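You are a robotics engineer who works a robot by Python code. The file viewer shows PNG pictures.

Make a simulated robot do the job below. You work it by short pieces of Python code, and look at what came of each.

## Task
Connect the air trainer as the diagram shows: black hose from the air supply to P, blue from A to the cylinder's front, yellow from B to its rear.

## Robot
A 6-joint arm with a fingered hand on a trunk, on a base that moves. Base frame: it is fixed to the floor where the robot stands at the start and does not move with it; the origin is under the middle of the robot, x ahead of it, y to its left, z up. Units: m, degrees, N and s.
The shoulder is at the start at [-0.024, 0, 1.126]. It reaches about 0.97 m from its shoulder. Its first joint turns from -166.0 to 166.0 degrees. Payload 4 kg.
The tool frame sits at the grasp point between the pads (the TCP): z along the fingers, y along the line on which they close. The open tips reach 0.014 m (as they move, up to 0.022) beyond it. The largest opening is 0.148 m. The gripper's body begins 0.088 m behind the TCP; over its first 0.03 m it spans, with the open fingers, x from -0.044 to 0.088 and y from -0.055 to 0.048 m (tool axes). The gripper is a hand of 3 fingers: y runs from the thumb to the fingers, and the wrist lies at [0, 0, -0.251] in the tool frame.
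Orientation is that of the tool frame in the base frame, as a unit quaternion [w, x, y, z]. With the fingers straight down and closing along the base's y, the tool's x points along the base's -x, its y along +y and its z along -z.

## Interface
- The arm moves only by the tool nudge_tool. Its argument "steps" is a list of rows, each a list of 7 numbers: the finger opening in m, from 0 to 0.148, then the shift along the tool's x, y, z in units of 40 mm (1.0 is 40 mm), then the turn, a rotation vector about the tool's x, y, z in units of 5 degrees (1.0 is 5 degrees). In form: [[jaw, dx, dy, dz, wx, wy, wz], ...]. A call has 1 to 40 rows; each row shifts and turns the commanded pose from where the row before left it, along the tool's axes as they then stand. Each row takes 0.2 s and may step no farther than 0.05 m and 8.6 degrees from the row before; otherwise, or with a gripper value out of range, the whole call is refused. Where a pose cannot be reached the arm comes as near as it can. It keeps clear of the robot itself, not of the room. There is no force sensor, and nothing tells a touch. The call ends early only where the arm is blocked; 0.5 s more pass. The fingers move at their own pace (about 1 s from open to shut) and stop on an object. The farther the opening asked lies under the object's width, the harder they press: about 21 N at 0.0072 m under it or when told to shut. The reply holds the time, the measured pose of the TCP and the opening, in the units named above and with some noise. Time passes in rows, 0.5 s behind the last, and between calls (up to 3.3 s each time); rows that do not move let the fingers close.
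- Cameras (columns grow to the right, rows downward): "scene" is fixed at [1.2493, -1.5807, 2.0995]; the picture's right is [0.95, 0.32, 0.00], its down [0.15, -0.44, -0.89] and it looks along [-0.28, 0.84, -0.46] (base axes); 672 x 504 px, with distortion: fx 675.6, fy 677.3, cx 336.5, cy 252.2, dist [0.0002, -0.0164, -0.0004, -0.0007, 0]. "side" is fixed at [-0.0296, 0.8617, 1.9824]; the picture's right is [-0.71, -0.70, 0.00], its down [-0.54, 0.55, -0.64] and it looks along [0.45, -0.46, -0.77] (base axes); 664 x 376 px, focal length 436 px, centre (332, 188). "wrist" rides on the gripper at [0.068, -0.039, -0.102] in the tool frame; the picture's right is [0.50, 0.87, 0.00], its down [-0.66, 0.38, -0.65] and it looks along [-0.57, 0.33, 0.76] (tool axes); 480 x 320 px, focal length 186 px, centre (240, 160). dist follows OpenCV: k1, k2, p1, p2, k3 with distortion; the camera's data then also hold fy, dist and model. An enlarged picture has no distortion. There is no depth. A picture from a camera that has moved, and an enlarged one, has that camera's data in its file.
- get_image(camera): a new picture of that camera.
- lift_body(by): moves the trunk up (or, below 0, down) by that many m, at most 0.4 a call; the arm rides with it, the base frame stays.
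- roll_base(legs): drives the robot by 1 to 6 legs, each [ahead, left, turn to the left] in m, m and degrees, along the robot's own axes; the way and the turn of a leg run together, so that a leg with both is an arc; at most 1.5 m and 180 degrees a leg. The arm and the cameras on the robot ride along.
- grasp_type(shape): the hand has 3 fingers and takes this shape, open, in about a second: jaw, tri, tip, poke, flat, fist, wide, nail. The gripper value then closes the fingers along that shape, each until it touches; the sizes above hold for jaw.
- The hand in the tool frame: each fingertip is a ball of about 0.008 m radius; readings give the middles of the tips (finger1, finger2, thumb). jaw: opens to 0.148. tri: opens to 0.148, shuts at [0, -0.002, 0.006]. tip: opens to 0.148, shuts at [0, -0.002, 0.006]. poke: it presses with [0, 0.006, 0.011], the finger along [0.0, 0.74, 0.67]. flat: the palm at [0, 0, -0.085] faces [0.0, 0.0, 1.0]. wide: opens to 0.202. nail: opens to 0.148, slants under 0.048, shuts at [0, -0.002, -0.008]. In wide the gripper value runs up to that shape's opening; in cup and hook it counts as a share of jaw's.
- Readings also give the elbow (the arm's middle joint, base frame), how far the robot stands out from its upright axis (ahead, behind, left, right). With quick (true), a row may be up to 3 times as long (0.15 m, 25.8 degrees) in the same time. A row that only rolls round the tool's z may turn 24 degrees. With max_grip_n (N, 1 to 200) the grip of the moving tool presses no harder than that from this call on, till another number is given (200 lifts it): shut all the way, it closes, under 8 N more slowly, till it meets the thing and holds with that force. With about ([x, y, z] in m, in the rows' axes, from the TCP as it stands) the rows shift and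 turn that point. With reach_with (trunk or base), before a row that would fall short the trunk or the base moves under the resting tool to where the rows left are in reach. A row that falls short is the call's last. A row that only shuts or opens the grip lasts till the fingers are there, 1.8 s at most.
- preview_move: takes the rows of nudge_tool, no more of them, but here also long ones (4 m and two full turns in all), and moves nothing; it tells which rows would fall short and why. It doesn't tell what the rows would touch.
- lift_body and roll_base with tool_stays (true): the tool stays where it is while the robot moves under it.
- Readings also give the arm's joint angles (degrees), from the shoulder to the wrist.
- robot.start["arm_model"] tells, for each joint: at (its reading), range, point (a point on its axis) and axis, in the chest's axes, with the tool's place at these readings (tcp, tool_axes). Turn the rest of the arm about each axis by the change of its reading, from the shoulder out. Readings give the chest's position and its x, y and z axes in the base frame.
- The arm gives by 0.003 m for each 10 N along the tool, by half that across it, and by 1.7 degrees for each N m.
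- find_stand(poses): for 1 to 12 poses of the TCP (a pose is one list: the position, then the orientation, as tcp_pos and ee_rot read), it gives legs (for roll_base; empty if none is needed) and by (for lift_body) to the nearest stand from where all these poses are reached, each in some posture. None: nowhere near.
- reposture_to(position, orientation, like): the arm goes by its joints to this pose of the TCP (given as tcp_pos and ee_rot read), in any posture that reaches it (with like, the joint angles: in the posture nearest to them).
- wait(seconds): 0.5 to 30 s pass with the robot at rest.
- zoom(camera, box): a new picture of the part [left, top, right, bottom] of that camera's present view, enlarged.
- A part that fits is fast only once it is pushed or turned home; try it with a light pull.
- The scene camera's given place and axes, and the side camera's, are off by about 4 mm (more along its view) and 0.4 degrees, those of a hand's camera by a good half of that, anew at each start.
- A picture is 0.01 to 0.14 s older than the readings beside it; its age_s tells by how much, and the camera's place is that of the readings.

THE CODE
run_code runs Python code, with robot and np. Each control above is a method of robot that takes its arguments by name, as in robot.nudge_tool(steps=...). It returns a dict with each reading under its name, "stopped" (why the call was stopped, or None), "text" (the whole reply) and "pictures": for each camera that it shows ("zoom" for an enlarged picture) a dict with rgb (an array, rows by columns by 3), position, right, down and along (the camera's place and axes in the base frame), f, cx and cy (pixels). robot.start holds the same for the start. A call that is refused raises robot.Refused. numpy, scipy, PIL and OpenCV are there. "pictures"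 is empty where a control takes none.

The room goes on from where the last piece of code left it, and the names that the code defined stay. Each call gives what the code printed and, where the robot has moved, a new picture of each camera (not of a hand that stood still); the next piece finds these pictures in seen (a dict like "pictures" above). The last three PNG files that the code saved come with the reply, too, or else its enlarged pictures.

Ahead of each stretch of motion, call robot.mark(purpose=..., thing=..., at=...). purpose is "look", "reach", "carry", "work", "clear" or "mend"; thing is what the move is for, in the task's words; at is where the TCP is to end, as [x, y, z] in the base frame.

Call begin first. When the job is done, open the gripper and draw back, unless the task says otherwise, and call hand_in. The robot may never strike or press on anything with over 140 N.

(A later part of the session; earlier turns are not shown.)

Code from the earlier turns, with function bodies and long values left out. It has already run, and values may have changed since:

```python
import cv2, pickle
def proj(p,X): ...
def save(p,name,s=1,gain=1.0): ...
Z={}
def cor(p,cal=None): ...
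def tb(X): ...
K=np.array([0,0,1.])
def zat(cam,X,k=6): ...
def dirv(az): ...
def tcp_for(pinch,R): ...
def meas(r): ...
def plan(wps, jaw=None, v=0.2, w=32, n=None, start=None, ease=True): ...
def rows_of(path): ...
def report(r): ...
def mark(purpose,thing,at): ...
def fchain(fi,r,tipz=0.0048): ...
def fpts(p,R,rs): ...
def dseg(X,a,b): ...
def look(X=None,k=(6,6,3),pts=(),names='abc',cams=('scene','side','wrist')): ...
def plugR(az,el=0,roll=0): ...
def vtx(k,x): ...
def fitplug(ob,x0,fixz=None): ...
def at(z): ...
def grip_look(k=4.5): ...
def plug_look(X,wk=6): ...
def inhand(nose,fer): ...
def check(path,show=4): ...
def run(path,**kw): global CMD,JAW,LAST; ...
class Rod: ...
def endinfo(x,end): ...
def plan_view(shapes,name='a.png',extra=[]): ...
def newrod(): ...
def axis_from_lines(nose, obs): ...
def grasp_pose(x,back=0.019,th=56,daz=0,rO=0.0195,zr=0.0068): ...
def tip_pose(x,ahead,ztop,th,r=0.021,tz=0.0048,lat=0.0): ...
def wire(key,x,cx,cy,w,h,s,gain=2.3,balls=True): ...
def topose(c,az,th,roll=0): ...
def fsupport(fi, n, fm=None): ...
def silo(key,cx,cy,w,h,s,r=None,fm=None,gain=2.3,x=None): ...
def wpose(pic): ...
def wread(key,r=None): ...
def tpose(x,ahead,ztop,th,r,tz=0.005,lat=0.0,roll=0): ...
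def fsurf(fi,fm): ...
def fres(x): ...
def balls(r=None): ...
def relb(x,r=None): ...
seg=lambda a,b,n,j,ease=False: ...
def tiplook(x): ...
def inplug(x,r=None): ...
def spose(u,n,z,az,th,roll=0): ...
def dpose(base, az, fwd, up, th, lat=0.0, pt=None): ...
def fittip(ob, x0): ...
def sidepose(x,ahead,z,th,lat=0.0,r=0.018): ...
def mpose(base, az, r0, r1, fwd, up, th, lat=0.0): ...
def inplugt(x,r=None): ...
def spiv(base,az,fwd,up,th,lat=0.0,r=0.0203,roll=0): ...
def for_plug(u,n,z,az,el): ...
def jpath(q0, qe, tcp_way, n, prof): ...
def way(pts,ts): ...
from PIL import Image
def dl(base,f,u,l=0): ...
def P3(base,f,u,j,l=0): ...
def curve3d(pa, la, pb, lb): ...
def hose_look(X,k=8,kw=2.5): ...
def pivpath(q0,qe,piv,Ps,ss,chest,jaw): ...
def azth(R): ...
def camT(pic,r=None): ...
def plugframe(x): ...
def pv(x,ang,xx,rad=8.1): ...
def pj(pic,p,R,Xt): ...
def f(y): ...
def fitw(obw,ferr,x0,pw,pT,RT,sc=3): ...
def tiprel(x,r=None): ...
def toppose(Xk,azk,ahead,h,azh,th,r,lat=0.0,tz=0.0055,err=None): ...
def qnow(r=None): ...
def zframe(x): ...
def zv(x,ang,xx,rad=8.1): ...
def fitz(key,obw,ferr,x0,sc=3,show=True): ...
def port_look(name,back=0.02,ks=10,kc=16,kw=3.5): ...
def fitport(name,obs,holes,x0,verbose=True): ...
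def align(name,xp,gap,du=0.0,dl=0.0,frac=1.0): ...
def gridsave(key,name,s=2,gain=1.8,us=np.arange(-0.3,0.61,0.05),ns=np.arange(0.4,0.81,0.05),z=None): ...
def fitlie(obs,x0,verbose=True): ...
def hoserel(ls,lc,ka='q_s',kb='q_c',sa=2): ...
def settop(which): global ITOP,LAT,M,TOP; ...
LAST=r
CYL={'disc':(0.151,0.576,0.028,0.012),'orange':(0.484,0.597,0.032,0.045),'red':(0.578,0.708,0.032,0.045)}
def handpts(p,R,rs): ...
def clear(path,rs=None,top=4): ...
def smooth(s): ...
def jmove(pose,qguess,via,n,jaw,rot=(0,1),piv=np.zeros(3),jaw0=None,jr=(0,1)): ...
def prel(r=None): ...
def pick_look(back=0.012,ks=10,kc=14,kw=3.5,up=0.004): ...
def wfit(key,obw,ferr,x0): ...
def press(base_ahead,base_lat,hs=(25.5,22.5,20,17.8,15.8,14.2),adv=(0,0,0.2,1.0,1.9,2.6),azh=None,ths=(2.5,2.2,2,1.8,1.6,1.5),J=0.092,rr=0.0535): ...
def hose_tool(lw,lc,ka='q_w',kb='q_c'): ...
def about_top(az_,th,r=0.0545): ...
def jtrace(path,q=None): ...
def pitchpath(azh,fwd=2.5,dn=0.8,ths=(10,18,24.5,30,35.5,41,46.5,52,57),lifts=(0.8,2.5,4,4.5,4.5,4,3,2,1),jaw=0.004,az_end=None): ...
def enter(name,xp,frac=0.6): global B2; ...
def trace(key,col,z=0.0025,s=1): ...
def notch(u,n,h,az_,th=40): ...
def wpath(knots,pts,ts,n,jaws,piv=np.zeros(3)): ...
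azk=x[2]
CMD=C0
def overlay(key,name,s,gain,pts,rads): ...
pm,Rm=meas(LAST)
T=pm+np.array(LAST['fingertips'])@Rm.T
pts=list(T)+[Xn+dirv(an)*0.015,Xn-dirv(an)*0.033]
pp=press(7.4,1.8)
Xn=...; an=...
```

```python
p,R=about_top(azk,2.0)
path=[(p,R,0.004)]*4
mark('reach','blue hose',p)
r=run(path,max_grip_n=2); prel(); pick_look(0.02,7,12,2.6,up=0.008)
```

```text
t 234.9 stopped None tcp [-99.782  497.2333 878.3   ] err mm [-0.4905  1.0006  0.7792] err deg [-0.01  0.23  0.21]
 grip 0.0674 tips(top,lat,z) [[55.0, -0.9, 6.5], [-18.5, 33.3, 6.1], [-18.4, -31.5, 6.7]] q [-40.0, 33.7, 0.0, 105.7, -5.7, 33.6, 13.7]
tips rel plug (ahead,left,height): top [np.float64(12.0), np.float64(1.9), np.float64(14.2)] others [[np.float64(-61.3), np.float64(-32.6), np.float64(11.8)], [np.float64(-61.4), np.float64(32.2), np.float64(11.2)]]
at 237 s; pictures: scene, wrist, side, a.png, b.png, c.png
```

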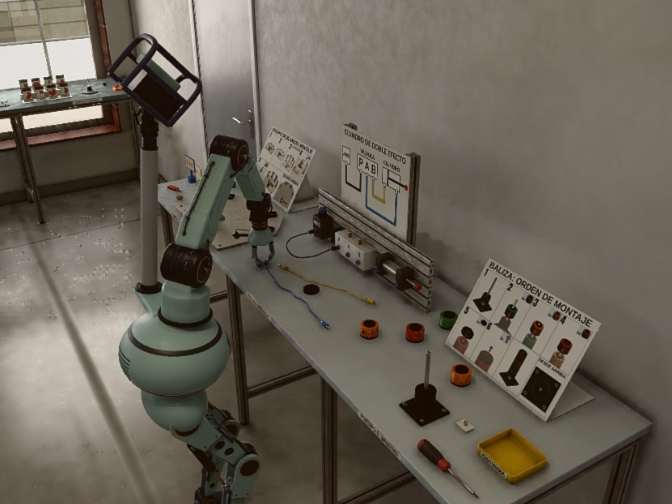

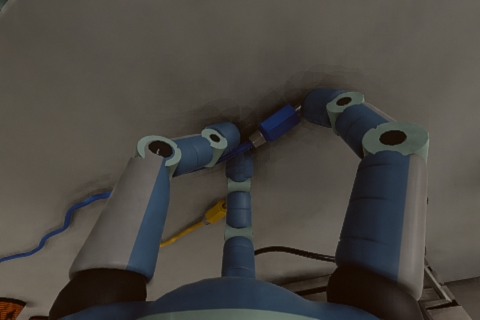

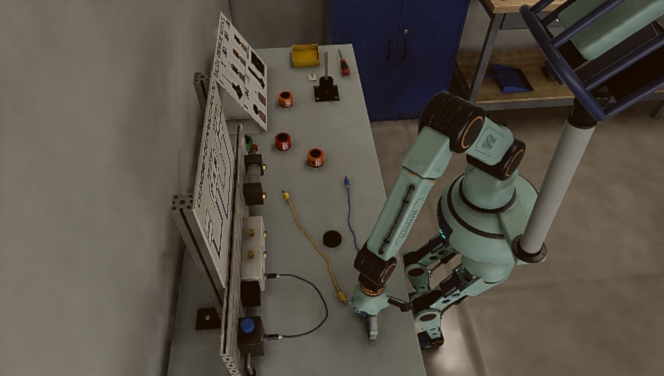

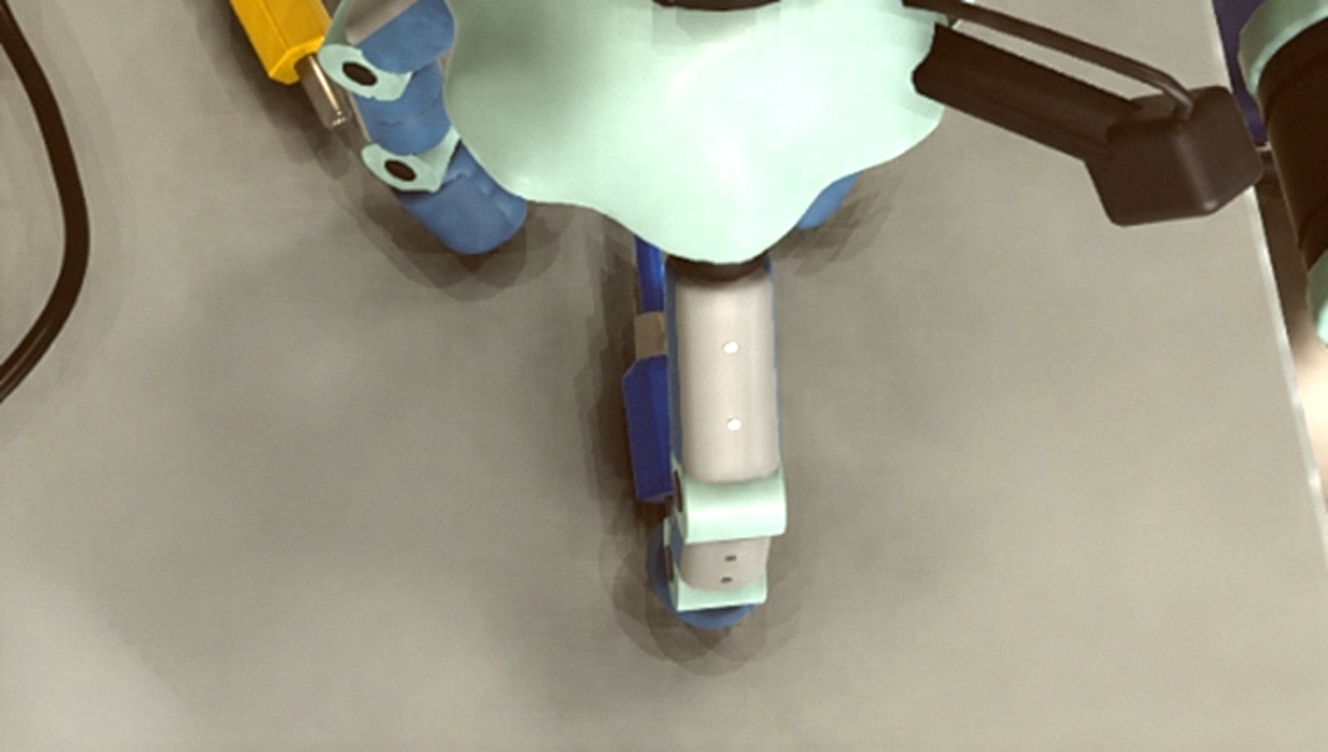

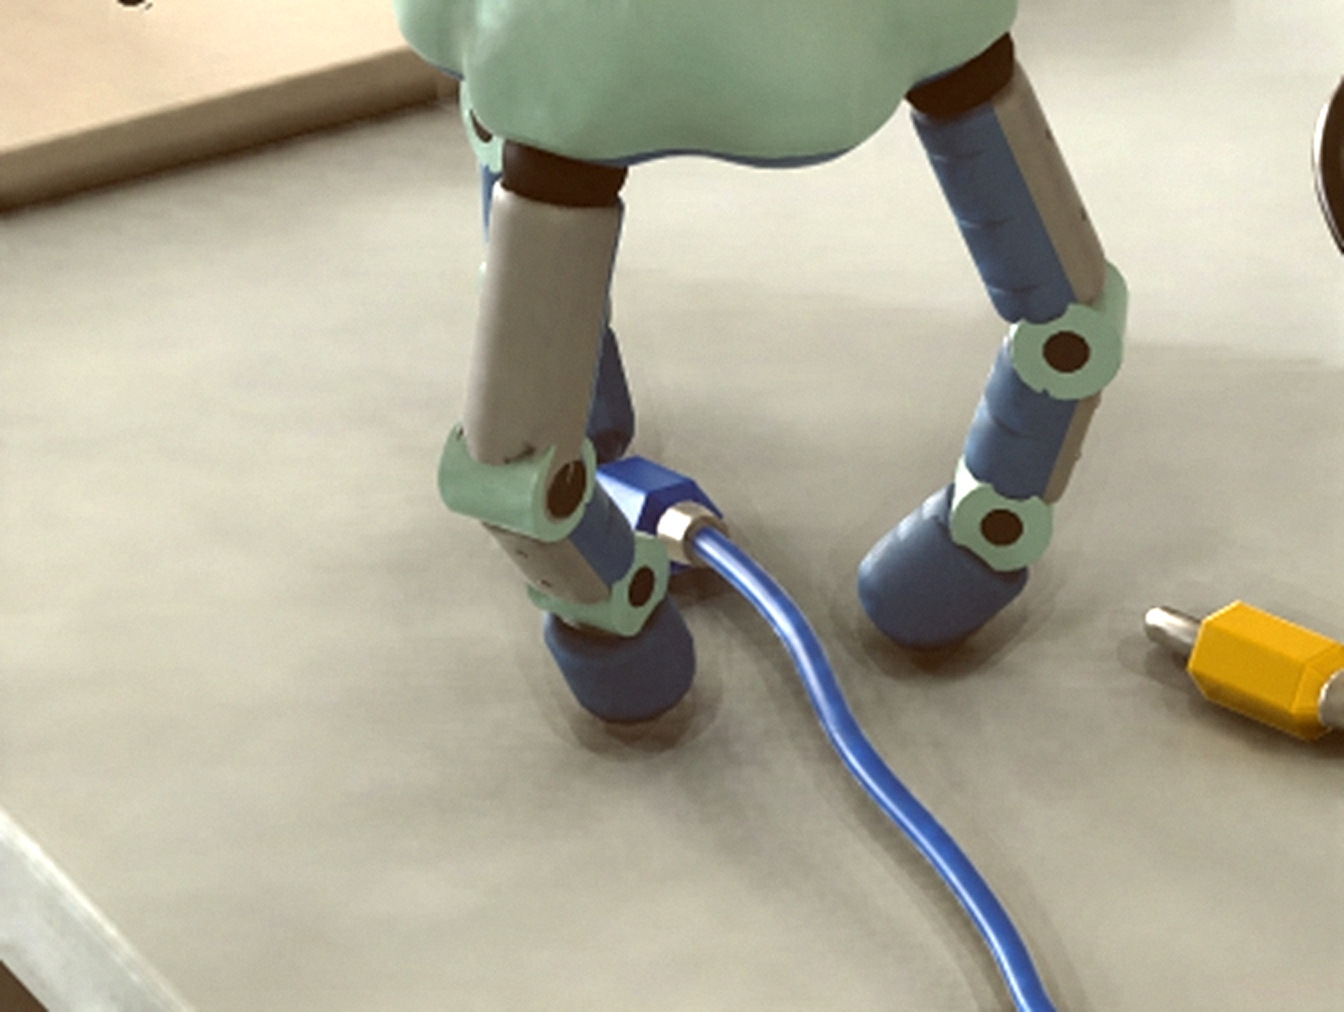

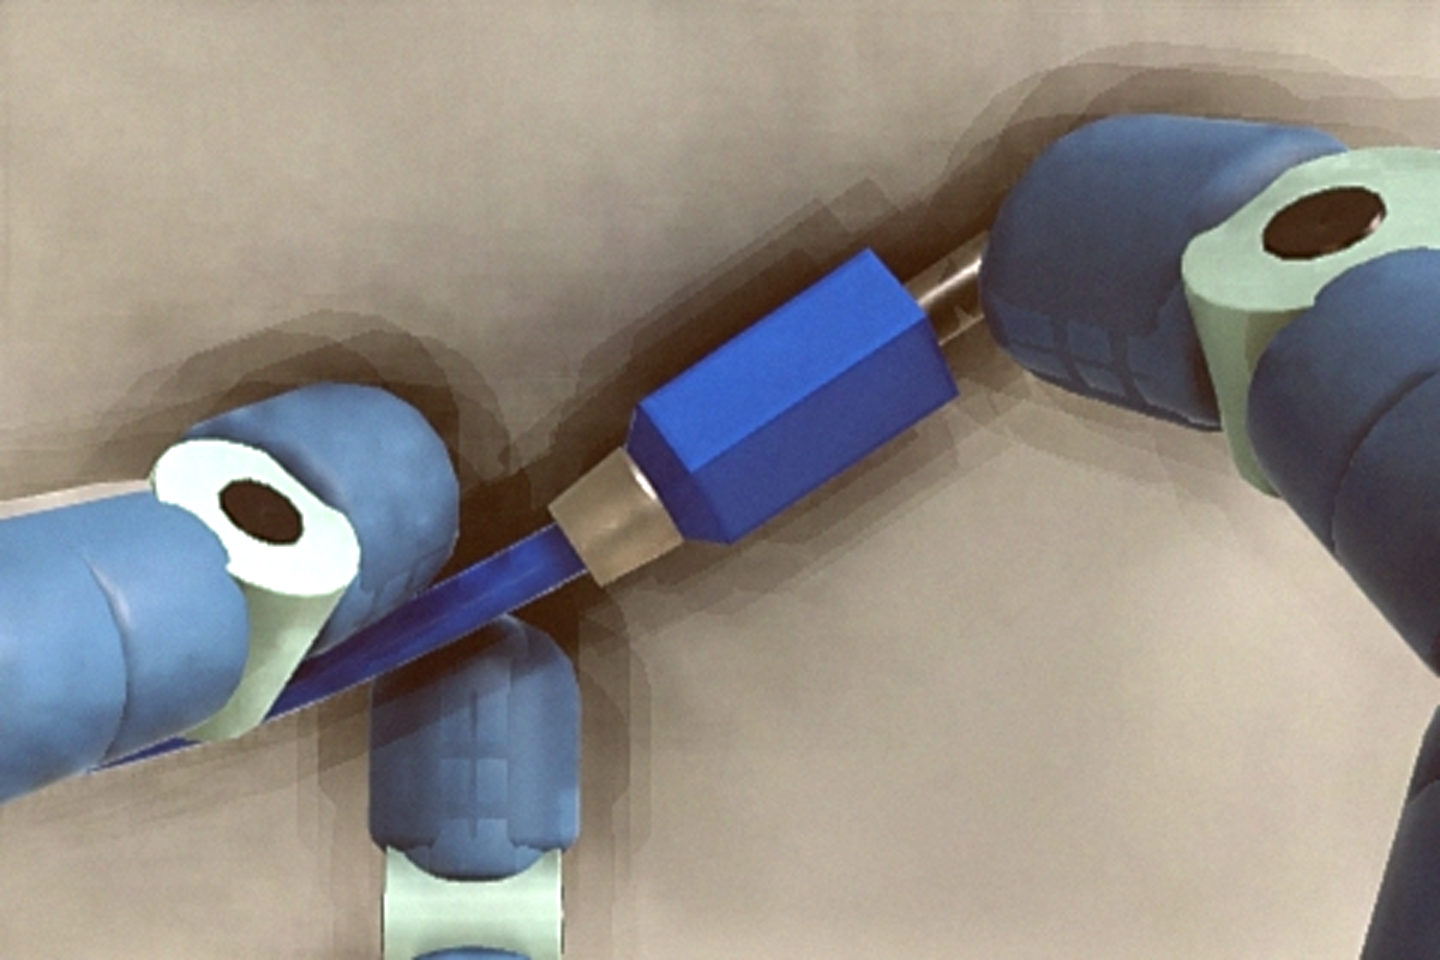

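```python
g=robot.get_image(camera='wrist'); print([k for k in g]); 
if 'fingertips' in g: LAST=g; report(g); prel()
pick_look(0.03,7,14,3,up=0.008)
```

```text
['stopped', 'text', 'taken', 'pictures']
at 237 s; pictures: a.png, b.png, c.png
```

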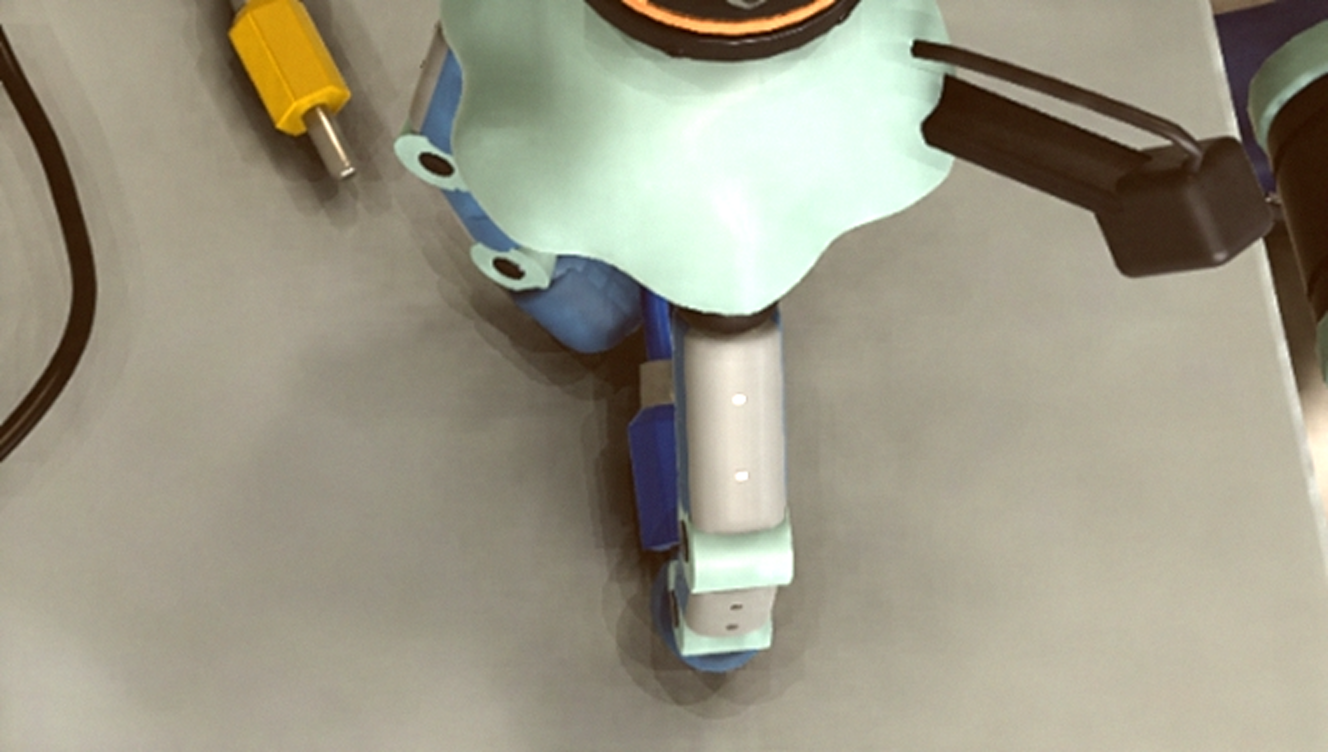

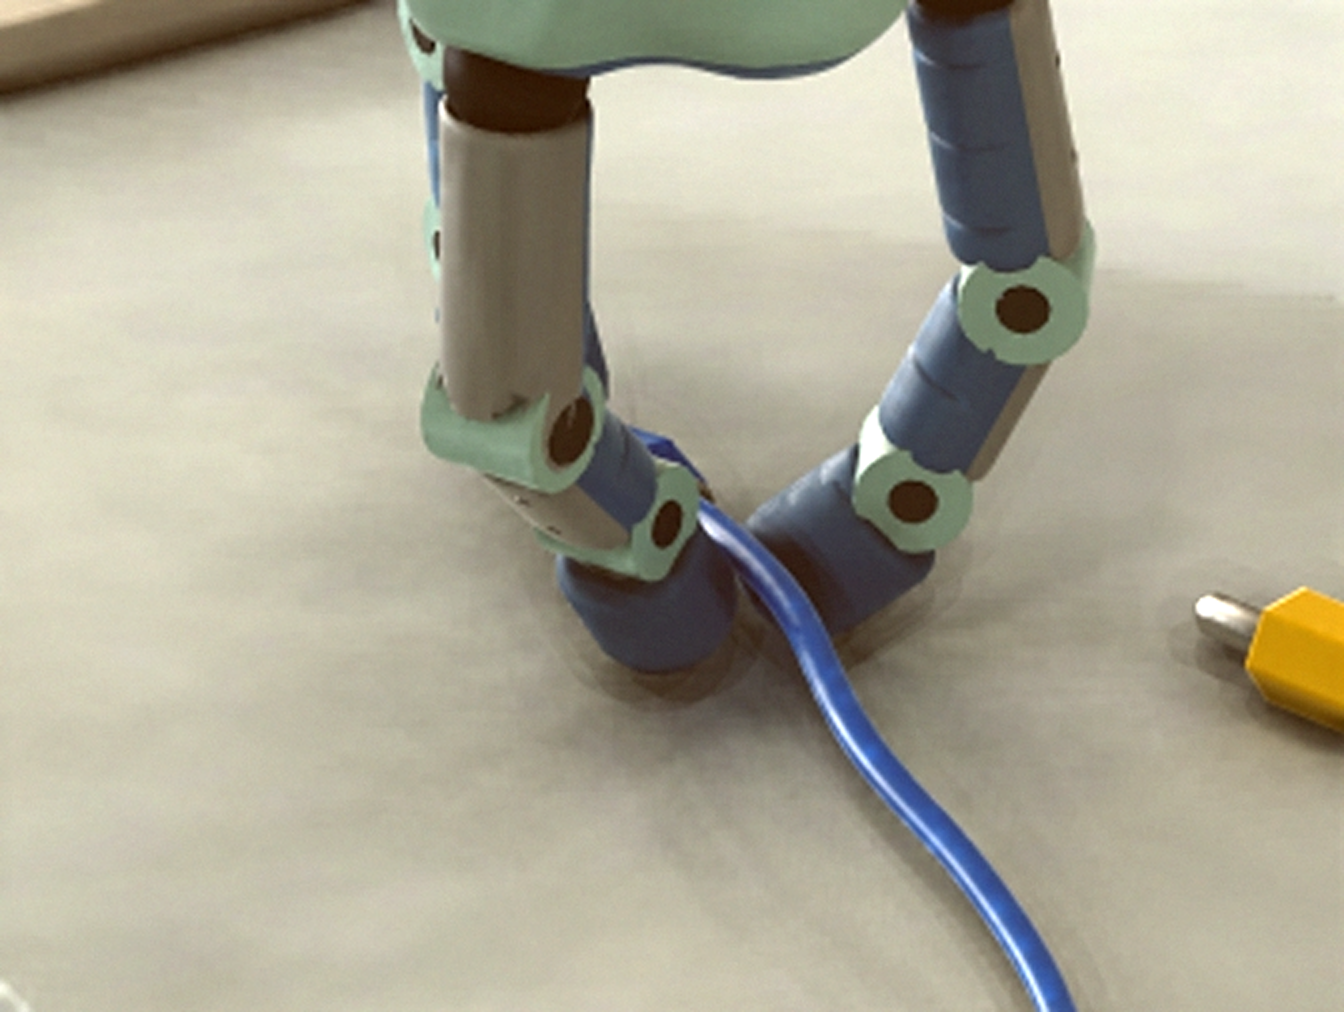

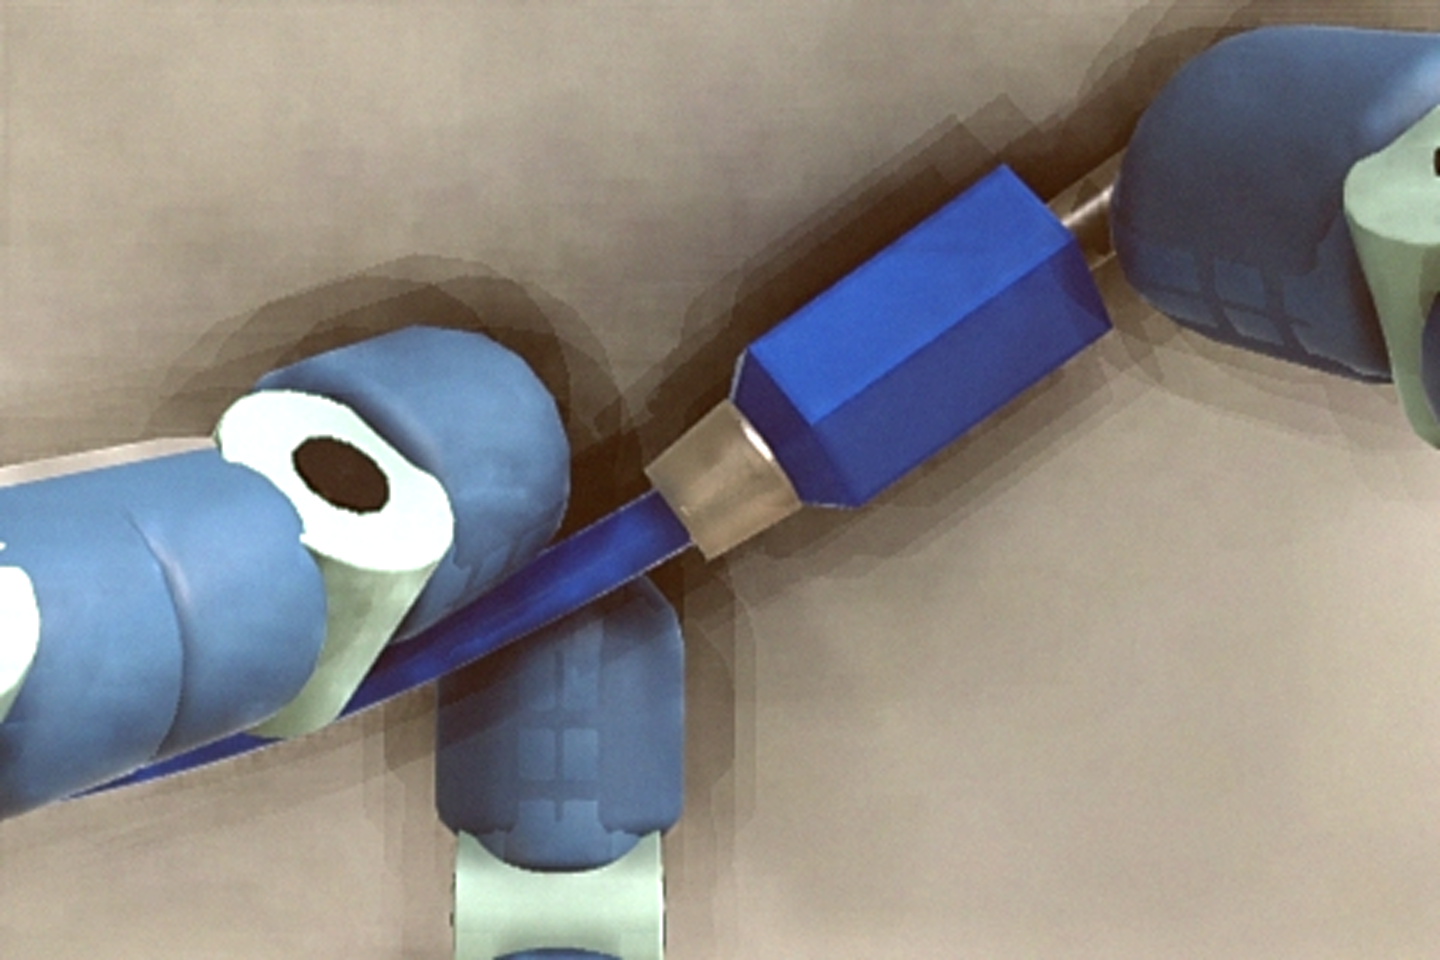

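```python
CYL['y1']=(-0.060,0.556,0.003,0.011); CYL['y1h']=(-0.038,0.563,0.009,0.015)
path=pitchpath(azk+0.5); clear(path,top=5); jtrace(path)
print(robot.preview_move(steps=rows_of(path))['text'][:40])
mark('reach','blue hose',path[-1][0])
r=run(path,quick=True,max_grip_n=1.5)
```

```text
clear mm: [('table', 2, 10, 'fing'), ('y1h', 11, 10, 'fing'), ('y1', 11, 10, 'fing'), ('blk', 52, 3, 'fing'), ('disc', 98, 10, 'body')]
end q [ -15.9   40.6    0.   122.1   98.1   53.  -108.6] max step [ 3.6  2.7  0.   4.6 22.5  7.3 24.4]
every row is in reach
fingertips at the 
t 240.5 stopped None tcp [-95.8002 495.7347 878.7   ] err mm [-0.2485 -0.4863  0.2653] err deg [ 0.13 -0.04 -0.13]
 grip 0.0253 tips(top,lat,z) [[50.1, -0.5, 5.3], [-4.6, 9.5, 4.8], [-3.8, -6.2, 4.9]] q [-15.9, 40.5, 0.0, 122.5, 98.6, 52.9, -109.1]
at 241 s; pictures: scene, wrist, side
```

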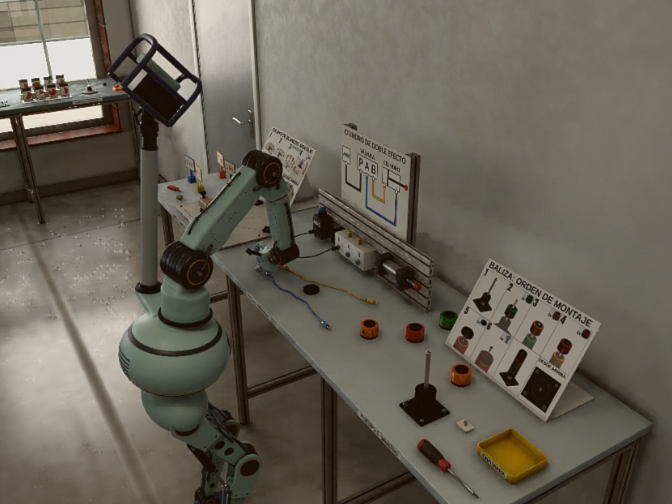

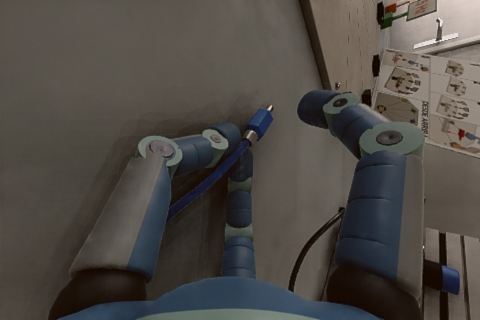

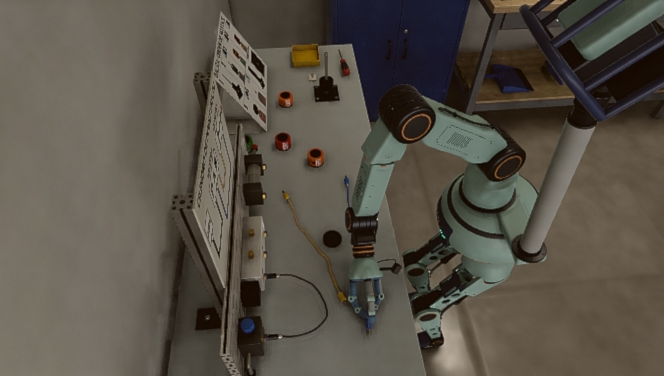

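```python
pick_look(0.025,10,14,3,up=0.008)
```

```text
at 241 s; pictures: a.png, b.png, c.png
```

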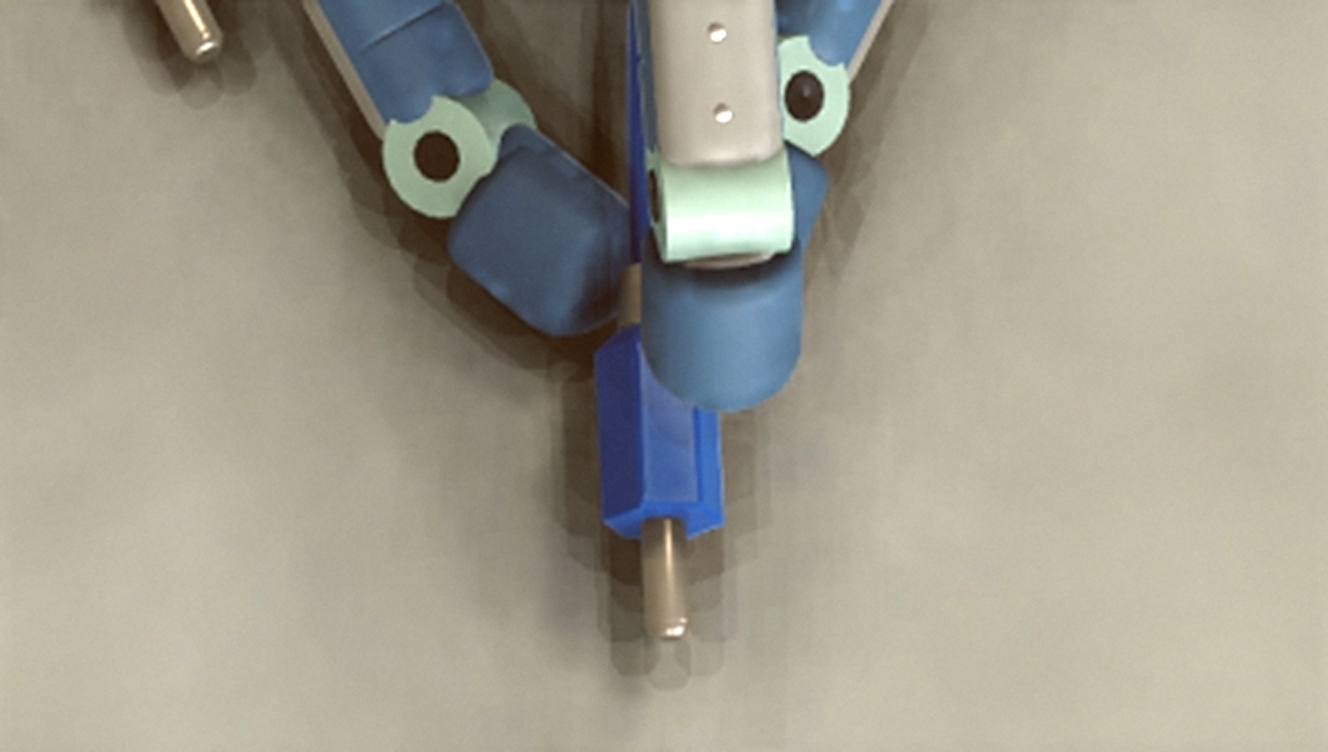

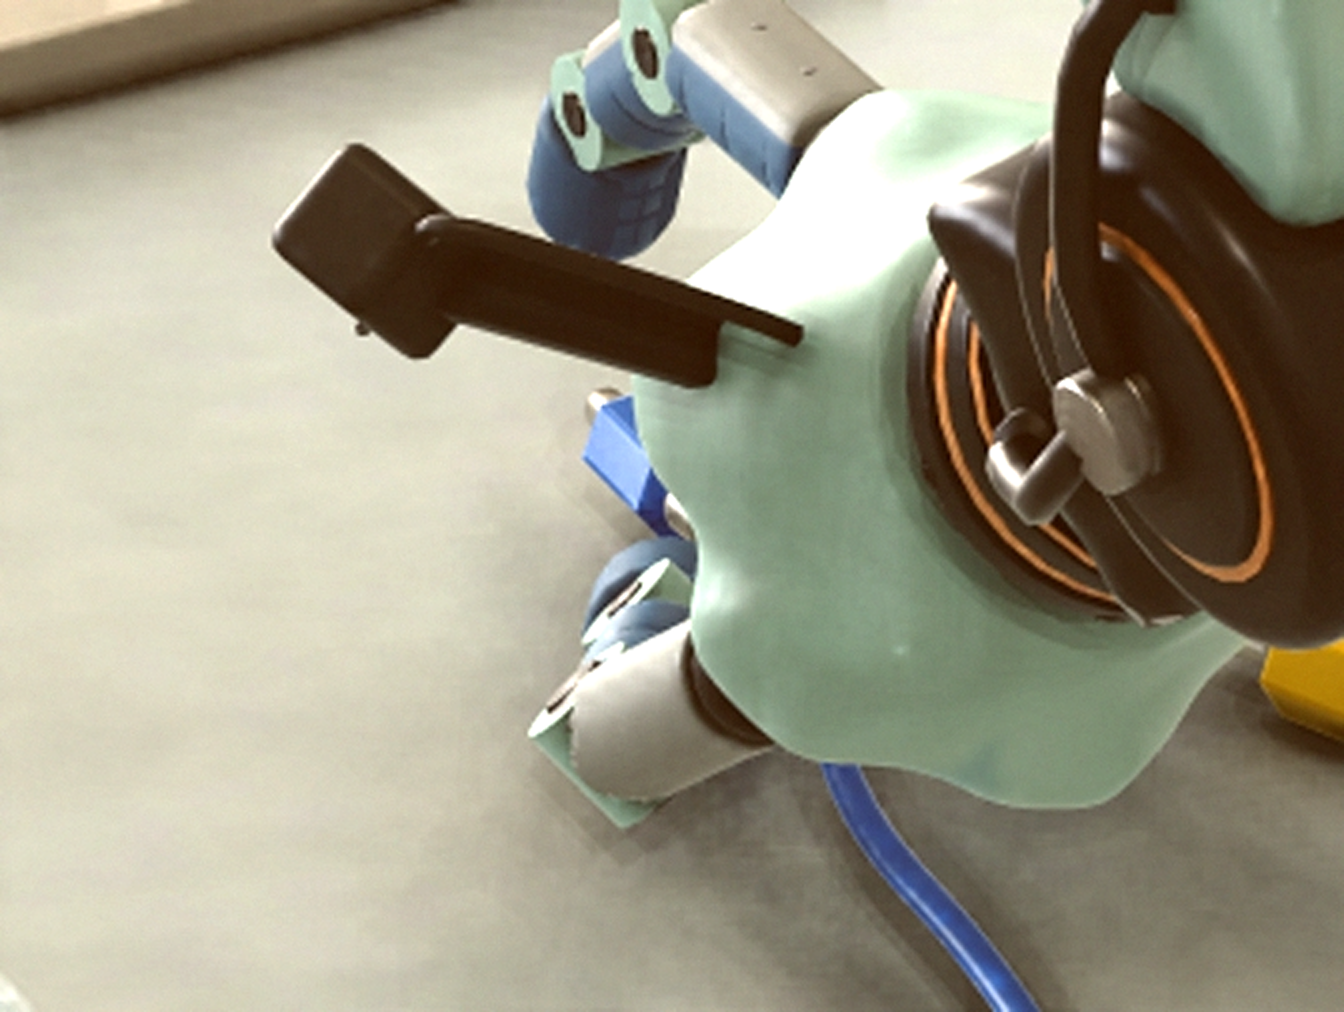

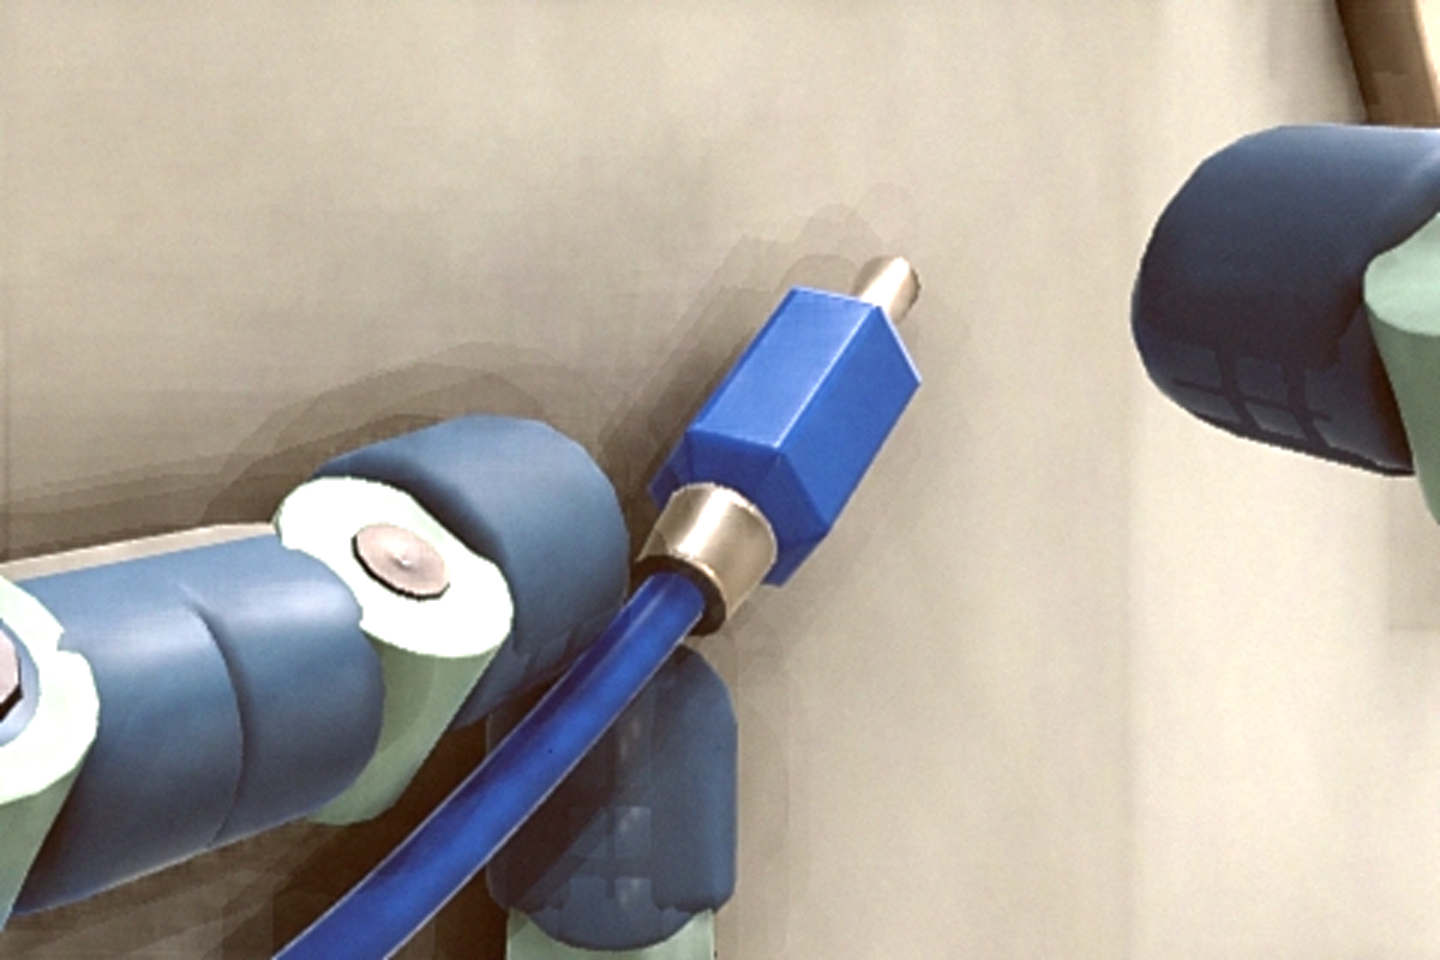

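```python
mark('reach','blue hose',CMD[0])
r=run([(CMD[0],CMD[1],0.004)]*2,max_grip_n=2)
```

```text
t 241.4 stopped None tcp [-95.8002 495.7347 878.7   ] err mm [-0.2485 -0.4863  0.2653] err deg [ 0.11 -0.09  0.01]
 grip 0.0215 tips(top,lat,z) [[48.4, 0.4, 5.8], [-4.6, 9.5, 4.8], [-2.8, -5.6, 6.0]] q [-15.9, 40.5, 0.0, 122.5, 98.6, 52.8, -109.1]
at 241 s; pictures: scene, wrist, side
```

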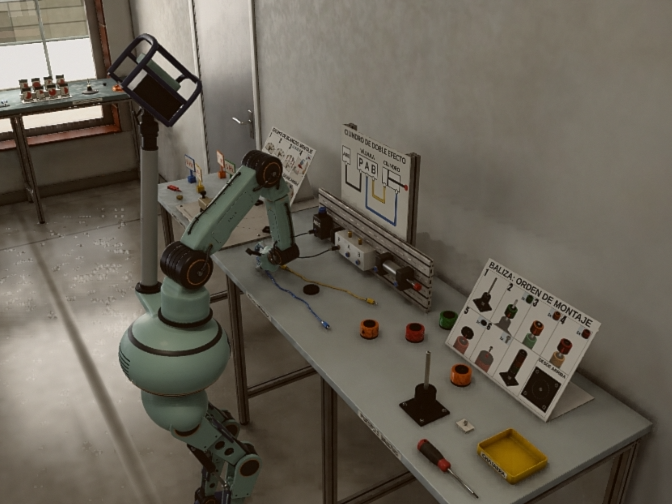

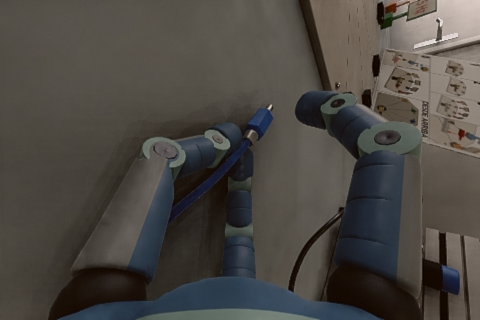

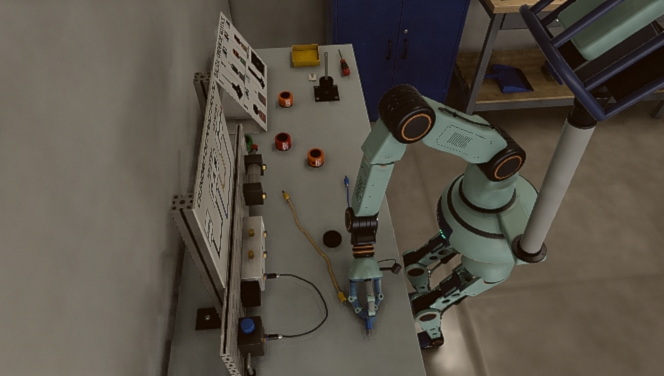

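```python
p,R=CMD
mark('reach','blue hose',p+K*0.003)
r=run([(p+K*0.0015,R,0.004),(p+K*0.003,R,0.004),(p+K*0.003,R,0.004)],max_grip_n=2)
```

```text
t 242.2 stopped None tcp [-96.0307 495.5426 880.    ] err mm [-0.479  -0.6784 -1.4347] err deg [ 0.11 -0.09  0.01]
 grip 0.0209 tips(top,lat,z) [[47.3, 0.7, 6.5], [-4.6, 9.5, 4.8], [-2.8, -5.6, 6.0]] q [-16.0, 40.2, 0.0, 122.6, 98.4, 52.8, -108.8]
at 242 s; pictures: scene, wrist, side
```

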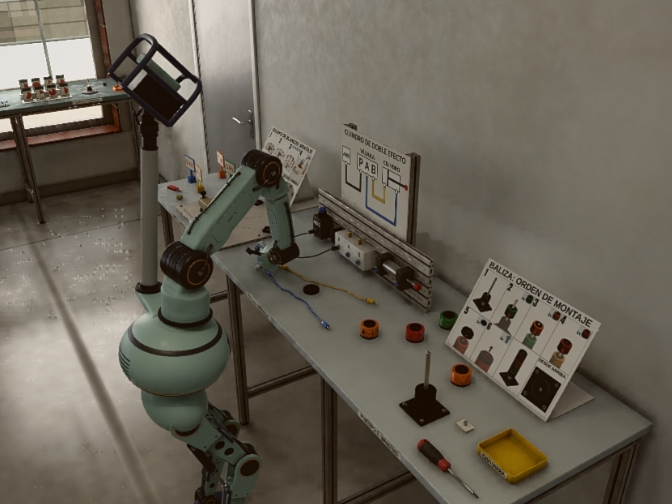

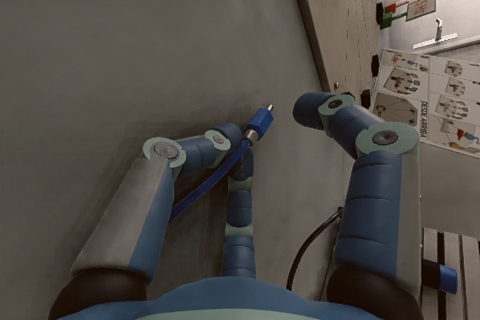

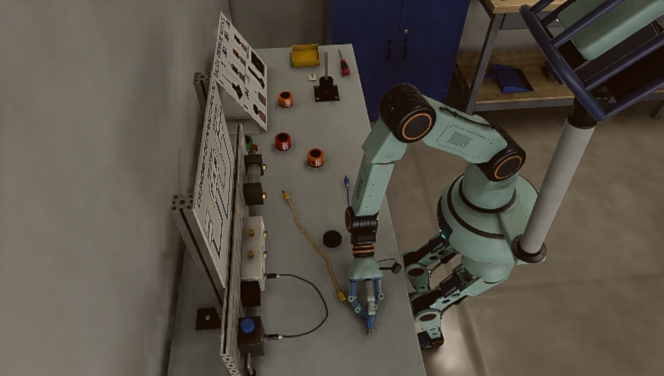

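```python
pm,Rm=meas(LAST)
Z['q_w']=zat('wrist',pm+Rm@np.array([0,0,0.012]),4.5); save(Z['q_w'],'c.png',3,2.8)
Z['q_s']=zat('side',pm,14); save(Z['q_s'],'a.png',2,2.2)
print(LAST['text'])
```

```text
t: 242.2
tcp_pos: [0.2434, 0.4422, 0.88]
ee_rot: [-0.391, 0.072, 0.876, 0.272]
grip_width: 0.0209
shape: jaw
fingertips: [[0.0406, 0.0243, 0.0065], [-0.0087, 0.0059, 0.0048], [0.0004, -0.0062, 0.006]]
joint angles: [-16.0, 40.2, 0.0, 122.6, 98.4, 52.8, -108.8]
elbow: [0.3759, 0.2133, 1.3525]
joints allow a turn about the tool's z of: [280.0, -60.0]
trunk travel left (down, up): [-0.275, 0.041]
robot x, y, heading: [0.2614, -0.0379, 49.5]
stands out: [0.409, 0.278, 0.364, 0.26]
chest position: [0.224, -0.0795, 1.1299]
chest axes: [[0.642, 0.7553, -0.1318], [-0.762, 0.6476, 0.0], [0.0853, 0.1004, 0.9913]]
at 242 s; pictures: c.png, a.png
```

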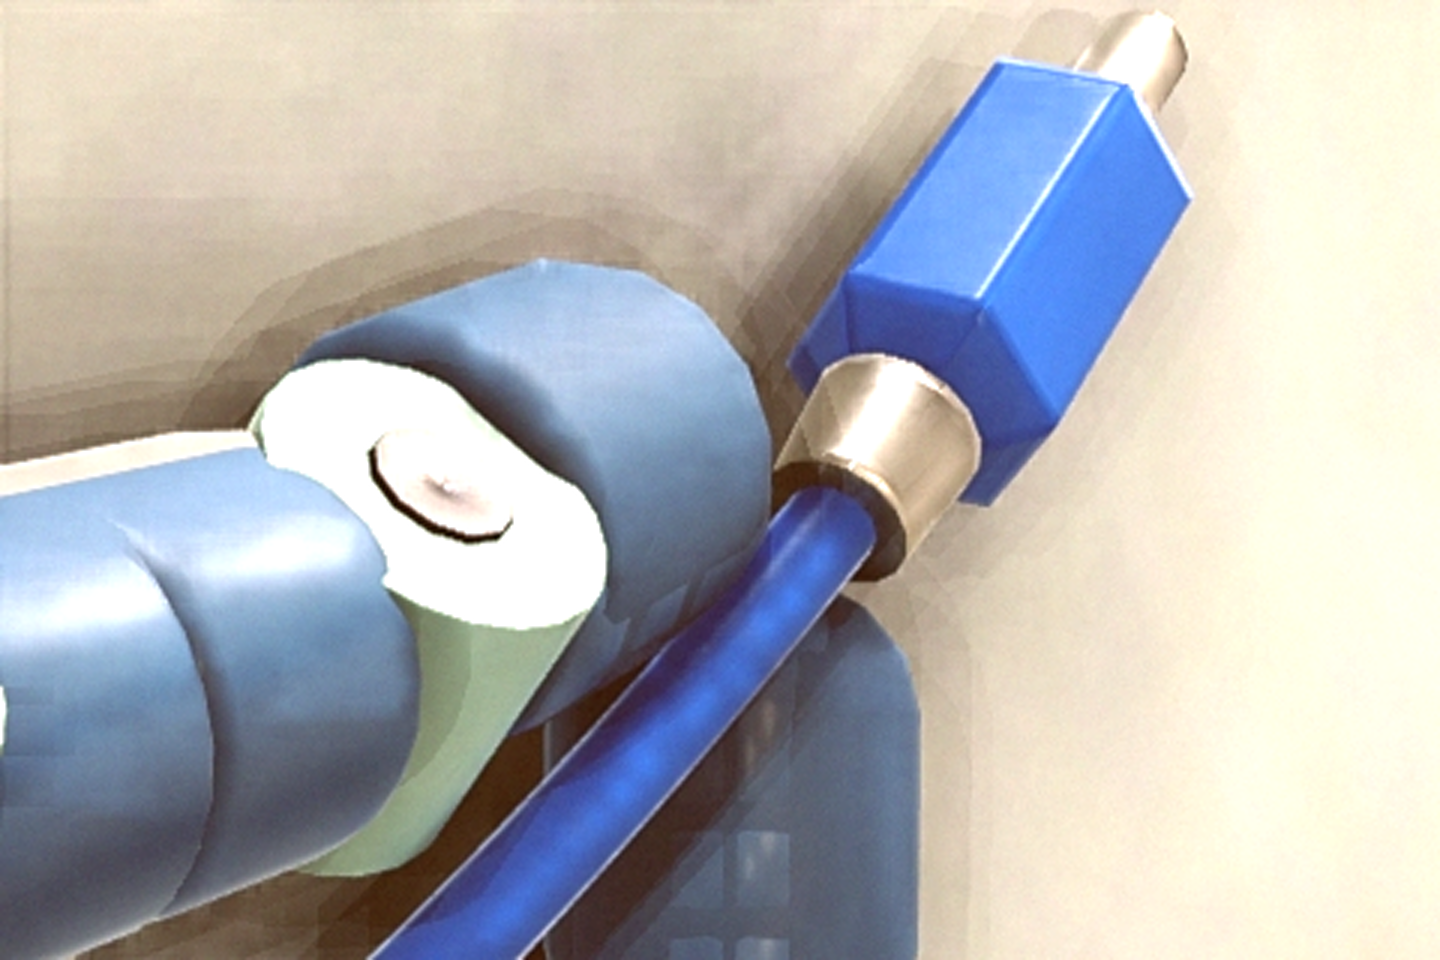

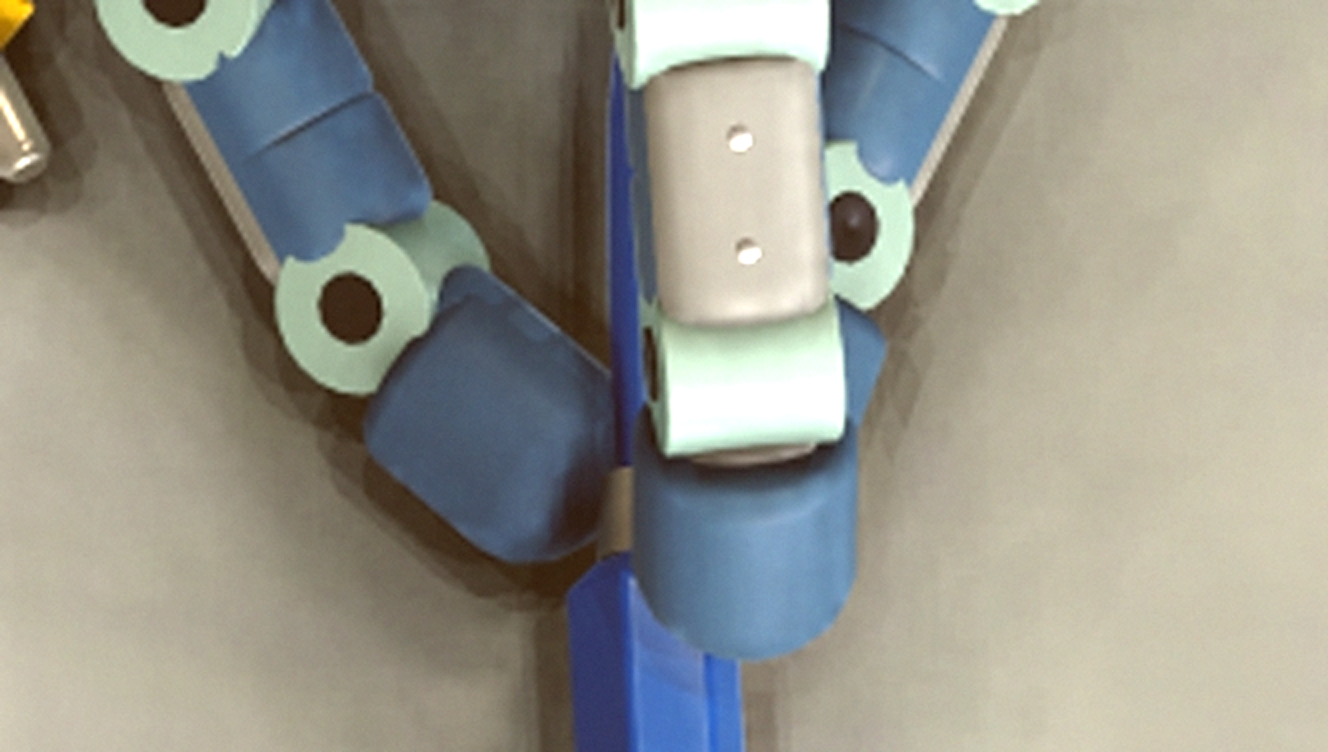

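```python
for angs in ((90,30,-30),(-90,-30,30)):
    xz=fitz('q_w',[(angs[0],0,998,60),(angs[1],0,1130,84),(angs[2],0,1192,197),(angs[0],-22,848,272),(angs[1],-22,984,300),(angs[2],-22,1058,420)],[(-33,838,520),(14,1150,48)],[10,0,35,15,0,0])
    a,s,t=zframe(xz); print('ferrule end',np.round(xz[:3]-33*a,1))
```

```text
plug in tool [20.3  5.7 38.  27.2  5.9  3.4] rms 2.16
  tip: along -16.1 radial 38.6
  tip: along -40.4 radial 10.1
  tip: along -39.9 radial 9.6
ferrule end [5.2 2.7 8.8]
plug in tool [ 17.   24.2  75.1  90.  -90.  -42.3] rms 32.91
  tip: along 38.2 radial 68.7
  tip: along -10.0 radial 74.4
  tip: along -0.3 radial 77.8
ferrule end [-10.6  42.3  75.1]
at 242 s; pictures: none, as the robot has not moved
```

```python
p,R=CMD
r=run([(p,R,0.004)]*3,max_grip_n=4)
```

```text
t 243.2 stopped None tcp [-96.0307 495.5426 880.    ] err mm [-0.479  -0.6784 -1.4347] err deg [ 0.11 -0.09  0.01]
 grip 0.0161 tips(top,lat,z) [[44.0, 0.1, 4.9], [-3.9, 9.3, 5.9], [-2.8, -5.6, 6.0]] q [-16.0, 40.2, 0.0, 122.6, 98.4, 52.8, -108.8]
at 243 s; pictures: scene, wrist, side
```

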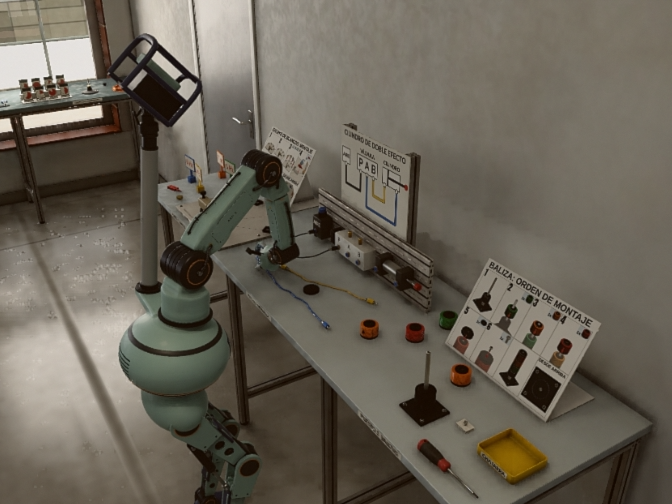

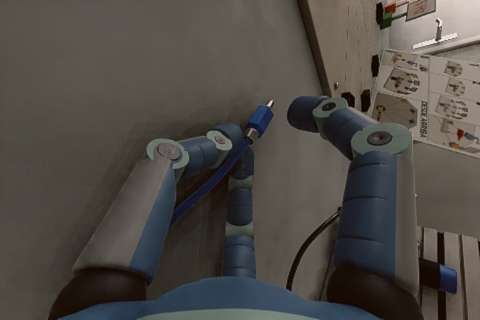

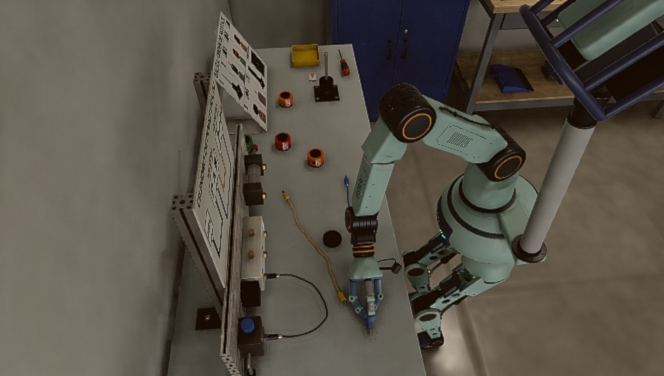

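```python
Z['q_w0']=Z['q_w']
Z['q_w']=zat('wrist',pm+Rm@np.array([0,0,0.012]),4.5); 
T=pm+np.array(LAST['fingertips'])@Rm.T
overlay('q_w','c.png',3,2.8,list(T),[0.0083]*3)
Z['q_s']=zat('side',pm,14); overlay('q_s','a.png',2,2.2,list(T),[0.0083]*3)
print(LAST['text'][:300])
```

```text
t: 243.2
tcp_pos: [0.2434, 0.4422, 0.88]
ee_rot: [-0.391, 0.072, 0.876, 0.272]
grip_width: 0.0161
shape: jaw
fingertips: [[0.038, 0.0221, 0.0049], [-0.008, 0.0061, 0.0059], [0.0004, -0.0062, 0.006]]
joint angles: [-16.0, 40.2, 0.0, 122.6, 98.4, 52.8, -108.8]
elbow: [0.3759, 0.2133, 1.3525]
joints al
at 243 s; pictures: c.png, a.png
```

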